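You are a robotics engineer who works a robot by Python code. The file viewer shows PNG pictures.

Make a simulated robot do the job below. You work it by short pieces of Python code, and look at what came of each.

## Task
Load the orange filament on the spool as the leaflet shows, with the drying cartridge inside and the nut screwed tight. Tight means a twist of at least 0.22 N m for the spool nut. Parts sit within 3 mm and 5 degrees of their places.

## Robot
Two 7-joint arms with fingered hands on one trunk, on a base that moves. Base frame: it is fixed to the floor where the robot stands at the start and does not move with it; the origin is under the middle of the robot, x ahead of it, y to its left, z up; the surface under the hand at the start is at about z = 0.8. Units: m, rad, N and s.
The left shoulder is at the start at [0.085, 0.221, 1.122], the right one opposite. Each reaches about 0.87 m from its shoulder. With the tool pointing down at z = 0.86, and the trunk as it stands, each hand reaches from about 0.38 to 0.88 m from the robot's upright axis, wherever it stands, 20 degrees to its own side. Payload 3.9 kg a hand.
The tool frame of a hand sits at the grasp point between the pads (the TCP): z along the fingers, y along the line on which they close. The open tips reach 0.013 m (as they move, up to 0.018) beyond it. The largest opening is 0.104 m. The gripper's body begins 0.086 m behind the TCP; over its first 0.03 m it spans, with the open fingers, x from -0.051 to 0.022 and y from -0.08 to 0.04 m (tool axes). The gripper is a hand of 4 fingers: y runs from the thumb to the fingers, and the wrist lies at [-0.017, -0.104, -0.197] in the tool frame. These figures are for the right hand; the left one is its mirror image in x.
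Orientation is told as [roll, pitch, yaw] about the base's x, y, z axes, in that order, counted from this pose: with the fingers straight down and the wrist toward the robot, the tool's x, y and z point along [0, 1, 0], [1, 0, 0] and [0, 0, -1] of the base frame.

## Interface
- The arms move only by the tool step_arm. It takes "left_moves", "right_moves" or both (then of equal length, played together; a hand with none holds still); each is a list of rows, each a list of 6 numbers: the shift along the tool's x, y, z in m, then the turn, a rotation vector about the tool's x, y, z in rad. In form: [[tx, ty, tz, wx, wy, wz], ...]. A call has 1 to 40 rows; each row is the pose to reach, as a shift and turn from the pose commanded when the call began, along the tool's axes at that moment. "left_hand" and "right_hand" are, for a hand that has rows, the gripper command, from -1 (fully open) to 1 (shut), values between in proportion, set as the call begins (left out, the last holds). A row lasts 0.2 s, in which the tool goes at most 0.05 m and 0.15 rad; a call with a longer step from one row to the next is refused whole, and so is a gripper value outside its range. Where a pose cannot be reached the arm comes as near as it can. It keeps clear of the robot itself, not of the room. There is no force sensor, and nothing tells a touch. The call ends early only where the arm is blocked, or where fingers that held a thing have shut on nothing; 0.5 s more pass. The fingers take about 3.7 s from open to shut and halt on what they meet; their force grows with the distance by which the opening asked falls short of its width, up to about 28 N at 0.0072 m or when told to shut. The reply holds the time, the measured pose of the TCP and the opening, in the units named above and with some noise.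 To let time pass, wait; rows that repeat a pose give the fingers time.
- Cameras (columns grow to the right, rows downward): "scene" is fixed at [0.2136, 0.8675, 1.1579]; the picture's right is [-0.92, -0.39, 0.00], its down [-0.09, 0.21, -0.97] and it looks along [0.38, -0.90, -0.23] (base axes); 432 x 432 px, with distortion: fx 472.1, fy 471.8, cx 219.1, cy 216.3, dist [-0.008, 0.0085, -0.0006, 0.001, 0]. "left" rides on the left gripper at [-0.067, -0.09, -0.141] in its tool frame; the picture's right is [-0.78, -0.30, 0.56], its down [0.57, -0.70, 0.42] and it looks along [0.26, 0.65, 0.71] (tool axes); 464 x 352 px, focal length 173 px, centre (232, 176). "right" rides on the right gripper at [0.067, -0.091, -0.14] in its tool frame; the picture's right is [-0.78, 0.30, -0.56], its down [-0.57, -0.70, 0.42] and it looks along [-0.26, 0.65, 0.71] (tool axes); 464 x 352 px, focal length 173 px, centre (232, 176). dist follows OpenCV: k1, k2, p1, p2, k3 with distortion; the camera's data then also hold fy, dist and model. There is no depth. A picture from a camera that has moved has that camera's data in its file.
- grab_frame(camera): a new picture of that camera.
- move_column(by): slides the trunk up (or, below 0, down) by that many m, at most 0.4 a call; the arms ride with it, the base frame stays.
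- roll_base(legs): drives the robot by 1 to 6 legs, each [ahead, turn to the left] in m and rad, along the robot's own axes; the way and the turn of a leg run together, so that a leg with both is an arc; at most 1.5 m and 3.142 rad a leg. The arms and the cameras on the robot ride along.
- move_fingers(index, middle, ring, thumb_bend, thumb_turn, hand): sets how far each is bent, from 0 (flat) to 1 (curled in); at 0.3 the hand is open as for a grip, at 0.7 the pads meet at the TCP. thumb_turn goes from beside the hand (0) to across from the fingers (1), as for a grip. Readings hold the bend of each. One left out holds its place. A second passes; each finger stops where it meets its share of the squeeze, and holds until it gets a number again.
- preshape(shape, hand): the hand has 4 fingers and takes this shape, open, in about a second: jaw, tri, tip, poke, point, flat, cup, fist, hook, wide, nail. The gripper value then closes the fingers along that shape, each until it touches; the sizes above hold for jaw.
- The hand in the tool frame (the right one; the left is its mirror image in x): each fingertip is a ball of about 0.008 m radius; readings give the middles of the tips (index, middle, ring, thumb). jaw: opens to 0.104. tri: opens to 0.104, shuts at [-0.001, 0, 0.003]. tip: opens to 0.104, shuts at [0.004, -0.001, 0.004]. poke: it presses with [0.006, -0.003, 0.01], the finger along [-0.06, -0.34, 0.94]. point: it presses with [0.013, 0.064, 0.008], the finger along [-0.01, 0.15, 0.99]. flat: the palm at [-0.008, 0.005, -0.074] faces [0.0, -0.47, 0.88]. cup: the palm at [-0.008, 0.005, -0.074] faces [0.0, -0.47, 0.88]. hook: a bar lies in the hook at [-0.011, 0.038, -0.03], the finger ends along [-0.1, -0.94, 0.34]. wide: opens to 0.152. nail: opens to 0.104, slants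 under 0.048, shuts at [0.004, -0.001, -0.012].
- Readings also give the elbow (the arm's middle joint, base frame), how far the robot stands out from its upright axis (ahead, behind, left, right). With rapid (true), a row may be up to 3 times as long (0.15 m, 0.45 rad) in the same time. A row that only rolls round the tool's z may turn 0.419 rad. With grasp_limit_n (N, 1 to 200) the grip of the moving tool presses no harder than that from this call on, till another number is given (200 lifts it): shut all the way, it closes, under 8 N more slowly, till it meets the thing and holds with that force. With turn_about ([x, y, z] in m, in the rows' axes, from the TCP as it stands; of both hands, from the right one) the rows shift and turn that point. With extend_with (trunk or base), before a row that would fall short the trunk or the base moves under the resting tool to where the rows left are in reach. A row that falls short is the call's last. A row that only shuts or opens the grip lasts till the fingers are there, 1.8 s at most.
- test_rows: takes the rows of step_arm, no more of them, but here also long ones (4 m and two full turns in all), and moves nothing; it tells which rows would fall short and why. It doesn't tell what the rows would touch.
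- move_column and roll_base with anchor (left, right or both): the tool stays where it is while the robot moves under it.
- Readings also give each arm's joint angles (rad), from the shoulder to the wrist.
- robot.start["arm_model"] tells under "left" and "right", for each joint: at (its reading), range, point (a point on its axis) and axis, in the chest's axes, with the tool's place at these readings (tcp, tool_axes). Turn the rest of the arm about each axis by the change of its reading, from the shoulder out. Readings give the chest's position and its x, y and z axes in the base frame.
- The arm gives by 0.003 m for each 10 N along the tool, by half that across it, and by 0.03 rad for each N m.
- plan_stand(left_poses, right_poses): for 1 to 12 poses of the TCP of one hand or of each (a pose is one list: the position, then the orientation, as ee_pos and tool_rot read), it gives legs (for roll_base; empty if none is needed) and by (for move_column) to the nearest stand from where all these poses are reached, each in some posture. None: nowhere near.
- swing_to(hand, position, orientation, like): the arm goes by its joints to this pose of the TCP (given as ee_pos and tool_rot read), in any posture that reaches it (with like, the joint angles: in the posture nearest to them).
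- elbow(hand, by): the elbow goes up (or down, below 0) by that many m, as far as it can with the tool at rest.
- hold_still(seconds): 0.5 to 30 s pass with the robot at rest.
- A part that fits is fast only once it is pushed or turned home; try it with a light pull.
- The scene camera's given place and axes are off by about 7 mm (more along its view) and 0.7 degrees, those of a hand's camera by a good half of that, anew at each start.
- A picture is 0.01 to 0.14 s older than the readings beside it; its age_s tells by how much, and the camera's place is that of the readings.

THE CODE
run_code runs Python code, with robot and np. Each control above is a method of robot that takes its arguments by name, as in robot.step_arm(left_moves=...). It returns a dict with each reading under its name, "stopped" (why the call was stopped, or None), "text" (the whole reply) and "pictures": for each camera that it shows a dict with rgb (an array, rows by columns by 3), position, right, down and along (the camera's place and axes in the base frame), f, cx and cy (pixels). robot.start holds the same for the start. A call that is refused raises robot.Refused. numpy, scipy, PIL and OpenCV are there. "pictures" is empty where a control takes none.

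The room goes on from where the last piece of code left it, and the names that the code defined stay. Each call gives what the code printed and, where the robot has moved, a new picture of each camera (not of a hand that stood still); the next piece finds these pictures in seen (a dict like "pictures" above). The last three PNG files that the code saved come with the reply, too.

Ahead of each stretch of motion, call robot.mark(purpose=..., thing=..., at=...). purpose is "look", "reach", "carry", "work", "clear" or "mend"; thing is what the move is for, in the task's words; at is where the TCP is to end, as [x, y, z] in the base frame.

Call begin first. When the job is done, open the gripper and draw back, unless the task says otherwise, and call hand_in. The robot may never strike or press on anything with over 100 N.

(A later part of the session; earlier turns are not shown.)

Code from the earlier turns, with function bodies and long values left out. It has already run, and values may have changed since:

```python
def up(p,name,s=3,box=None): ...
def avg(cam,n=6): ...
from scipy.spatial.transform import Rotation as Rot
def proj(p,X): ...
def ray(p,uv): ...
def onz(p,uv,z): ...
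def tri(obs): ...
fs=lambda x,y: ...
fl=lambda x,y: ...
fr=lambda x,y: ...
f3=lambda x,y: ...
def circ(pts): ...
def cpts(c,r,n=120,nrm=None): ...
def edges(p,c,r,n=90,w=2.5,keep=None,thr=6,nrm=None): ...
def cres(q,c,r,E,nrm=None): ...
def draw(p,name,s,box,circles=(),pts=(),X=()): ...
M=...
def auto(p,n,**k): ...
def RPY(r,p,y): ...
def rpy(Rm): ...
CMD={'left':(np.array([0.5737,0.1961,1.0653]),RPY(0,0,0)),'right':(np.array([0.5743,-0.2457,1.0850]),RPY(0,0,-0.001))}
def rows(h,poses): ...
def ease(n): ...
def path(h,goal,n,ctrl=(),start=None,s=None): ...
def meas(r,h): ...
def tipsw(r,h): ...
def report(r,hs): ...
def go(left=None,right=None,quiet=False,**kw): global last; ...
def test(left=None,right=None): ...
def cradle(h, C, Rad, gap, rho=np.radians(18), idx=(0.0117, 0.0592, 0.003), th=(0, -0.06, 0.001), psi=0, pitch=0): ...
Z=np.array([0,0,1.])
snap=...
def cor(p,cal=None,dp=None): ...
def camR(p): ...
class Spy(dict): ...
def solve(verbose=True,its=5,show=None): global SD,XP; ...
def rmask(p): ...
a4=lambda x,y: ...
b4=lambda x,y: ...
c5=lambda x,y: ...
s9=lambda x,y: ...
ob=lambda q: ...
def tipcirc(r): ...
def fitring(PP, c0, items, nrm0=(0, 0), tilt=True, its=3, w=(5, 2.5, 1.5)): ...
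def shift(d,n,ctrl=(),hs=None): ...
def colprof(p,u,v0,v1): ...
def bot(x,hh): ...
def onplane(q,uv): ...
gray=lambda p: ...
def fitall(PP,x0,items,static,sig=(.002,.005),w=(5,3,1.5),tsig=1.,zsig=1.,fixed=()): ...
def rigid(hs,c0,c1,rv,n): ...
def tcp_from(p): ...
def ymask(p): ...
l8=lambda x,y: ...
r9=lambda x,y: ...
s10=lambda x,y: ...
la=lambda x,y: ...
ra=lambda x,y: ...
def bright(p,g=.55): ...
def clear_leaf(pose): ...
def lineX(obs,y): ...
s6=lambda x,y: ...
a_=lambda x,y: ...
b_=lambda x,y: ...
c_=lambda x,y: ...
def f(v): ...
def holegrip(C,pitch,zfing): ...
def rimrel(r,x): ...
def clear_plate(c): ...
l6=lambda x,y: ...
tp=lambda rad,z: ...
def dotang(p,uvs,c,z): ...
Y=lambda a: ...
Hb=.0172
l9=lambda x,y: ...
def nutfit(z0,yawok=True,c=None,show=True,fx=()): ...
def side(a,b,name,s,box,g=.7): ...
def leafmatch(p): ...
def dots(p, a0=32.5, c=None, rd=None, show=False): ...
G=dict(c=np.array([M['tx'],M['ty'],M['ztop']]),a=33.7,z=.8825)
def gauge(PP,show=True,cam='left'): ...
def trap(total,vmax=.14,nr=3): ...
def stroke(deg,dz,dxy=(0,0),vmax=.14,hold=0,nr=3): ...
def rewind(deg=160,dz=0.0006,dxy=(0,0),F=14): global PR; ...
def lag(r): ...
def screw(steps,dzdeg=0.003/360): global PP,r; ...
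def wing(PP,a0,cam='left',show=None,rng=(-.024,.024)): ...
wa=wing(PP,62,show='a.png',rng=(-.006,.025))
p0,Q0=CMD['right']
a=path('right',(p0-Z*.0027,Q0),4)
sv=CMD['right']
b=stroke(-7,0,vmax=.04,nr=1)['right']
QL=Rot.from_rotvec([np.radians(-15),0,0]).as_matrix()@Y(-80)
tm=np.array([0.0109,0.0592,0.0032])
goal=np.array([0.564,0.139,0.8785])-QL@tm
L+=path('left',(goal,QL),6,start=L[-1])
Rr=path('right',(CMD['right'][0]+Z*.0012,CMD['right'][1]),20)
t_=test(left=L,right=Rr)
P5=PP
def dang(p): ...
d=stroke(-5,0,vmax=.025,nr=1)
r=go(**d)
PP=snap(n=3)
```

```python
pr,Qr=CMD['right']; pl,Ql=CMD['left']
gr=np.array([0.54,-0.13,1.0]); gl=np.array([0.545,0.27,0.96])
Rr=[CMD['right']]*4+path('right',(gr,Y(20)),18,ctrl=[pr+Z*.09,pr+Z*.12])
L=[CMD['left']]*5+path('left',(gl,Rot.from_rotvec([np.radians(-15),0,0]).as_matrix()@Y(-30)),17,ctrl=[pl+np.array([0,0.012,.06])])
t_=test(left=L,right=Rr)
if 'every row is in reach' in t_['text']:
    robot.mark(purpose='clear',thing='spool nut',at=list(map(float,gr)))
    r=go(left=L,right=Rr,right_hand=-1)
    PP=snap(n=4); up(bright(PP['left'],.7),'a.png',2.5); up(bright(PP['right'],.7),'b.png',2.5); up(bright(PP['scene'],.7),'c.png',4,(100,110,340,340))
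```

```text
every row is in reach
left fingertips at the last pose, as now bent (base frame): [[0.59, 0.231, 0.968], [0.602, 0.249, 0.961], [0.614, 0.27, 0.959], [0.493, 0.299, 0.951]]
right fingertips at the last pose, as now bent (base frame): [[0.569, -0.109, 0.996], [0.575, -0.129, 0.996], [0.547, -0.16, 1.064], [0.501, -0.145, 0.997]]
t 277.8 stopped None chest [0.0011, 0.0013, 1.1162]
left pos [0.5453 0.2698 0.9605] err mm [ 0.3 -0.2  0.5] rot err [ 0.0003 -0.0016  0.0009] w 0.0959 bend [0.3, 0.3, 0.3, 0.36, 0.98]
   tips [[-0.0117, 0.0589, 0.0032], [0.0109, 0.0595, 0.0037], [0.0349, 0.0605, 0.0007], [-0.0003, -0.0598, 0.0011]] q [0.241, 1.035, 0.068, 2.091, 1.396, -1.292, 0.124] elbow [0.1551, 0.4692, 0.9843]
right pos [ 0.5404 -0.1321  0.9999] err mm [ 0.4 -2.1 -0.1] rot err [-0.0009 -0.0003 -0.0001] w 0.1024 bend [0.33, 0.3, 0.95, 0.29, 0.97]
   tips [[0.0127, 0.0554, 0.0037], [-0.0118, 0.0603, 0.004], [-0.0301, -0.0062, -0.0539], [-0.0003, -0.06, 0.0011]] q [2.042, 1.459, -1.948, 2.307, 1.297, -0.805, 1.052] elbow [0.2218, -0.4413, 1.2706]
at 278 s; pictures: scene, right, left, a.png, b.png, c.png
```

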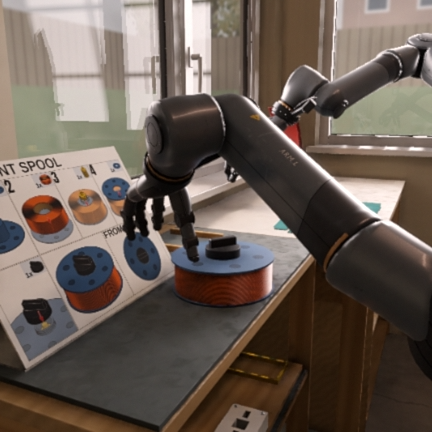

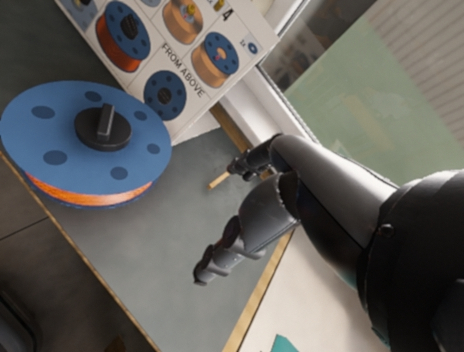

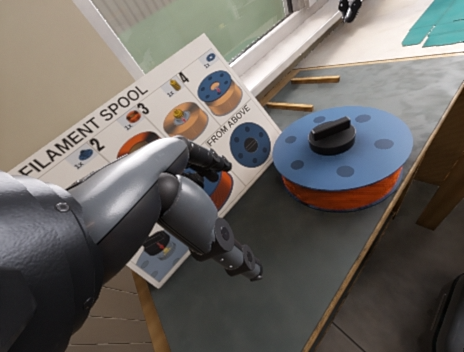

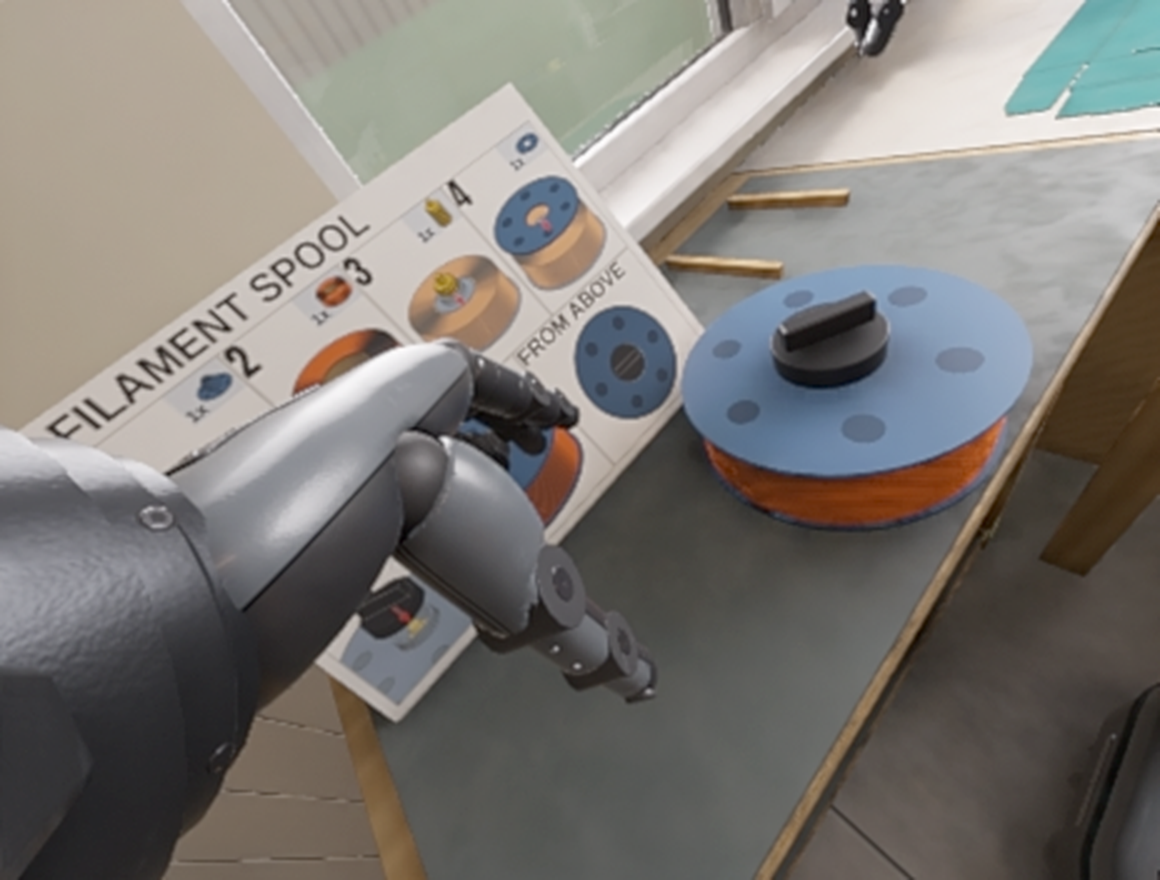

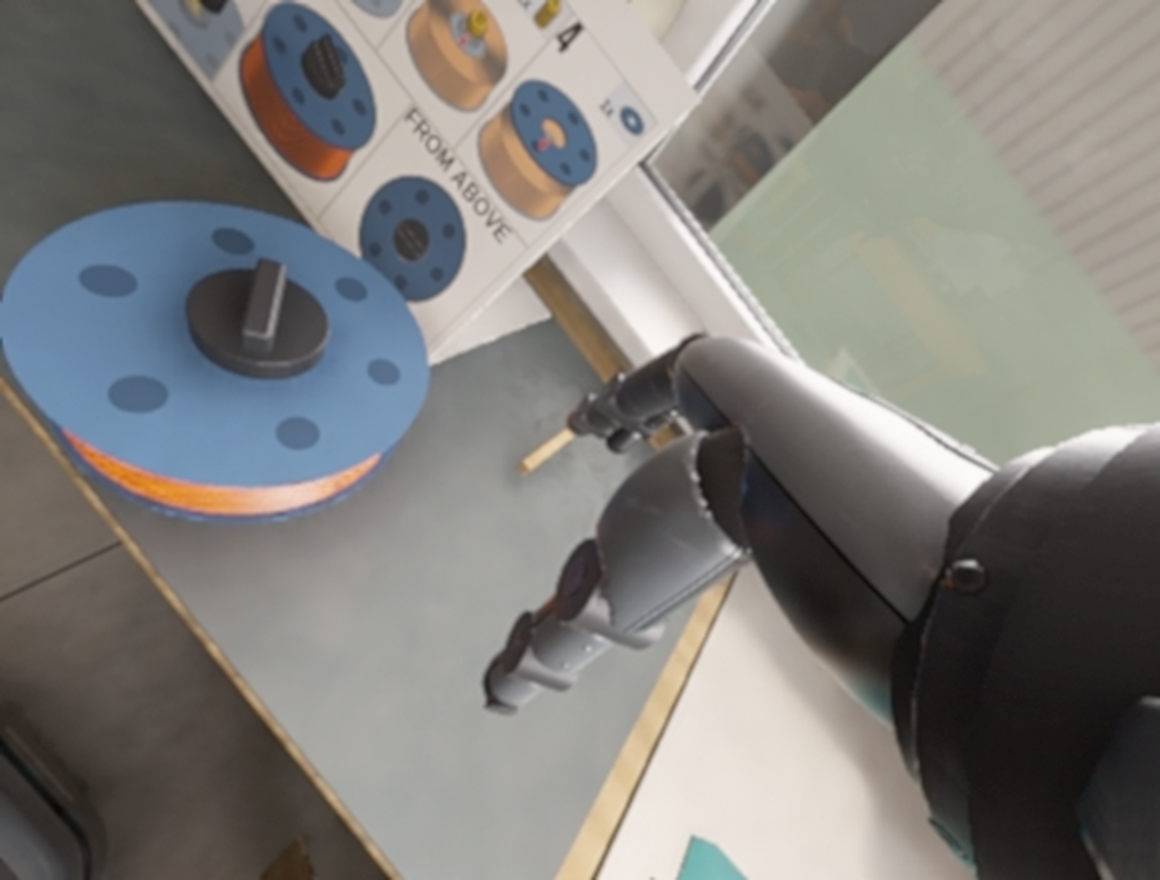

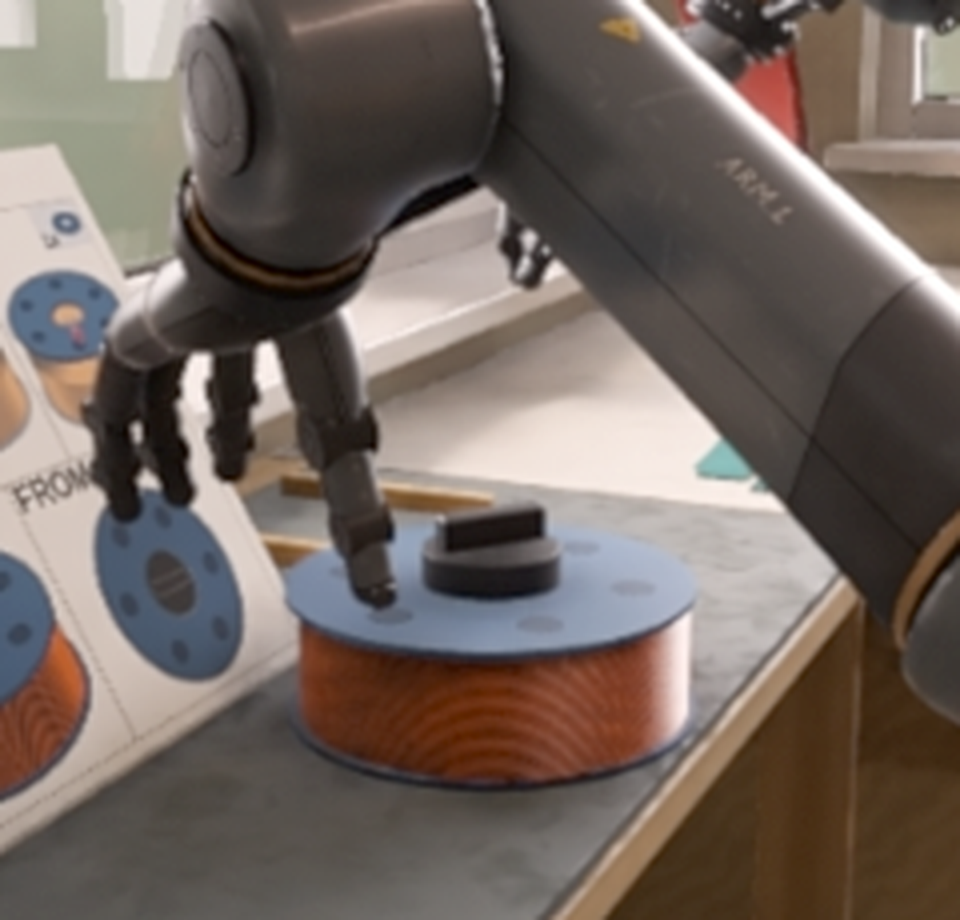

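```python
for cam in ('left','right'):
    G['a']=12.; G['z']=.874; G['c']=np.array([.5445,.0605,.8748]); gauge(PP,False,cam=cam)
    c0=G['c']*[1,1,0]
    cs=[(G['c'],.1),(c0+Z*M['zb'],.1),(c0+Z*.874,.033),(c0+Z*(.874+Hb),.033)]
    if cam=='left': wing(PP,53); draw(bright(PP[cam],.6),'a.png',7,(265,95,420,220),cs)
    else: draw(bright(PP[cam],.6),'b.png',6,(0,70,185,220),cs)
draw(bright(PP['scene'],.6),'c.png',9,(165,220,285,315),cs)
```

```text
dots [0, 1, 2, 3, 4, 5] flange [0.5435 0.0638] angle 11.27 nut z 0.8740 gap -0.8 mm side 0.8 34 66
wing 51.91 off 0.0043 rms 0.19; relative to dots 40.64
dots [0, 1, 2, 3, 4, 5] flange [0.5434 0.0617] angle 11.40 nut z 0.8744 gap -0.4 mm side -1.6 33 65
at 278 s; pictures: a.png, b.png, c.png
```

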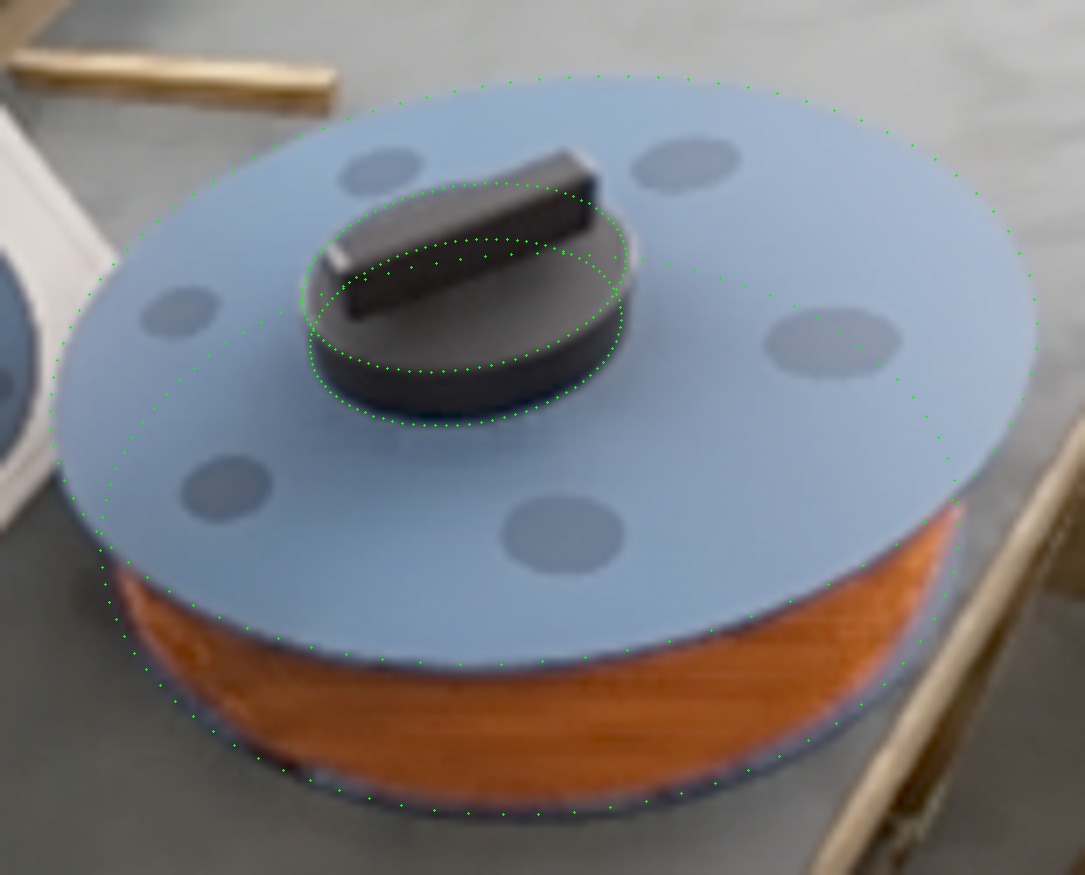

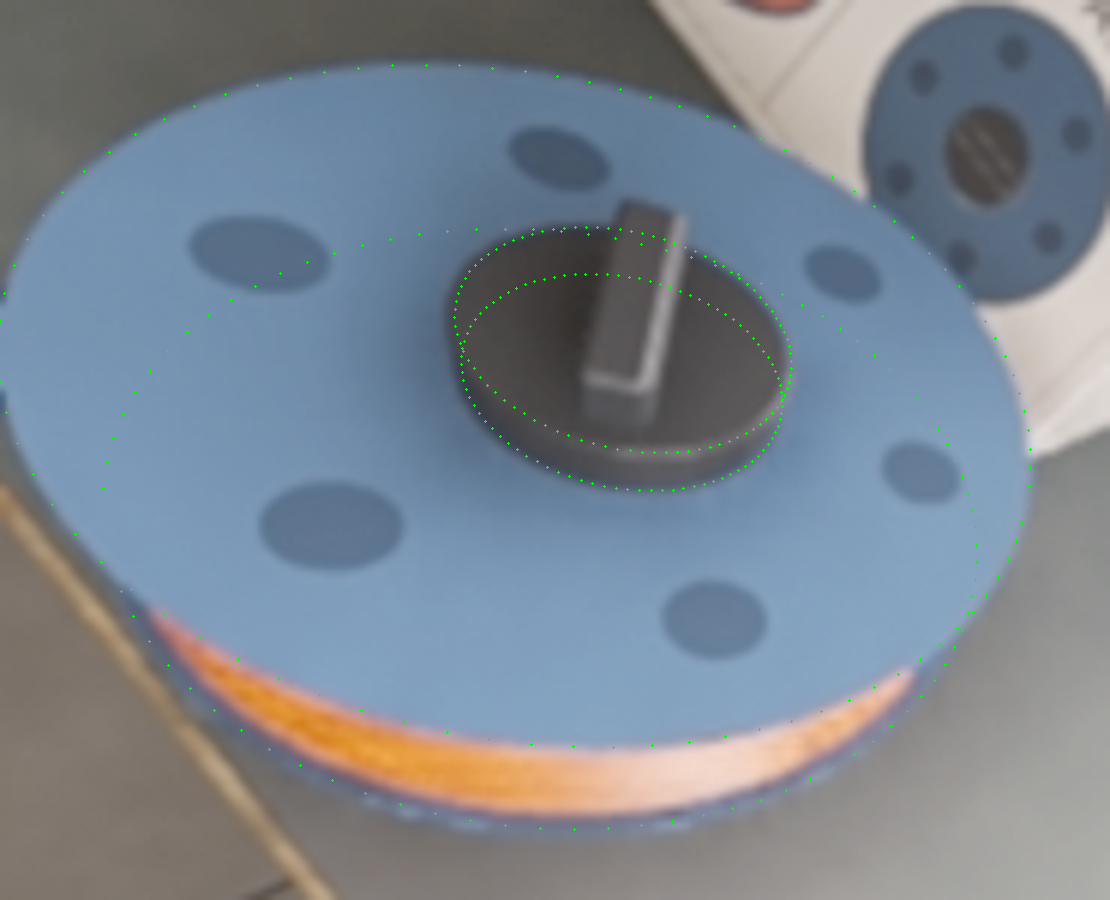

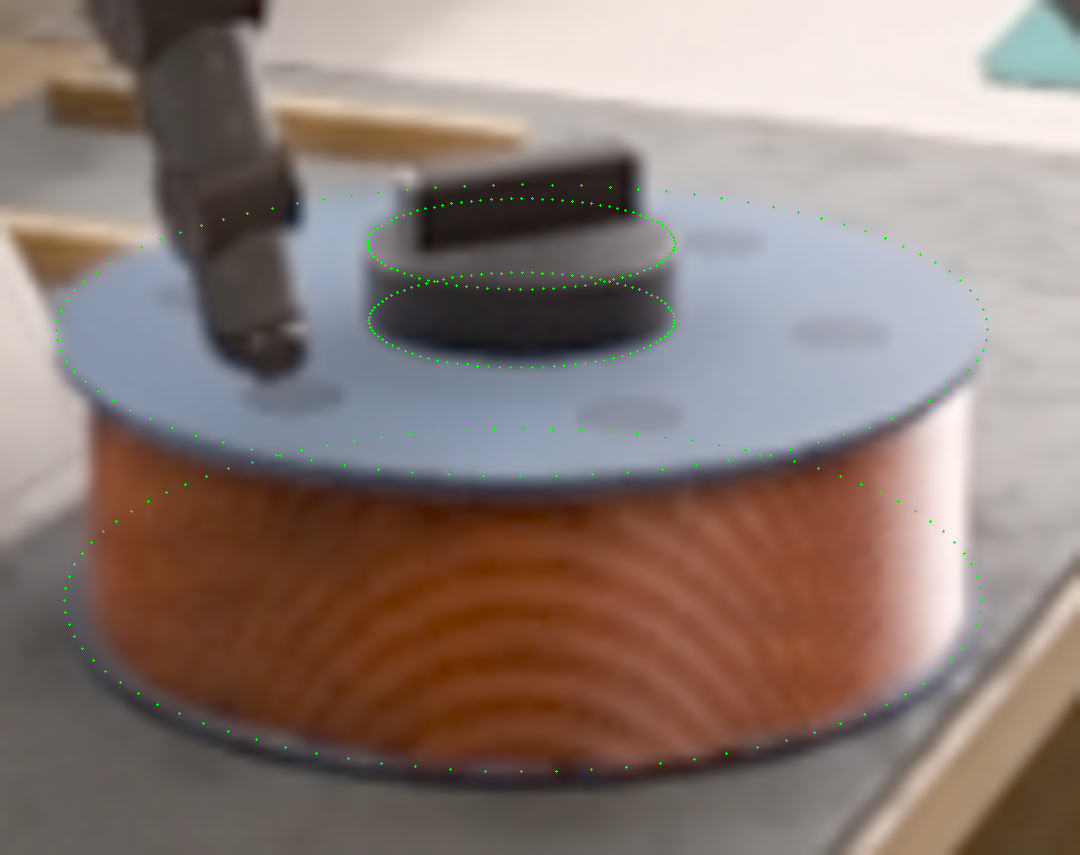

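Request:
hand_in()

```text
Handed in.
```

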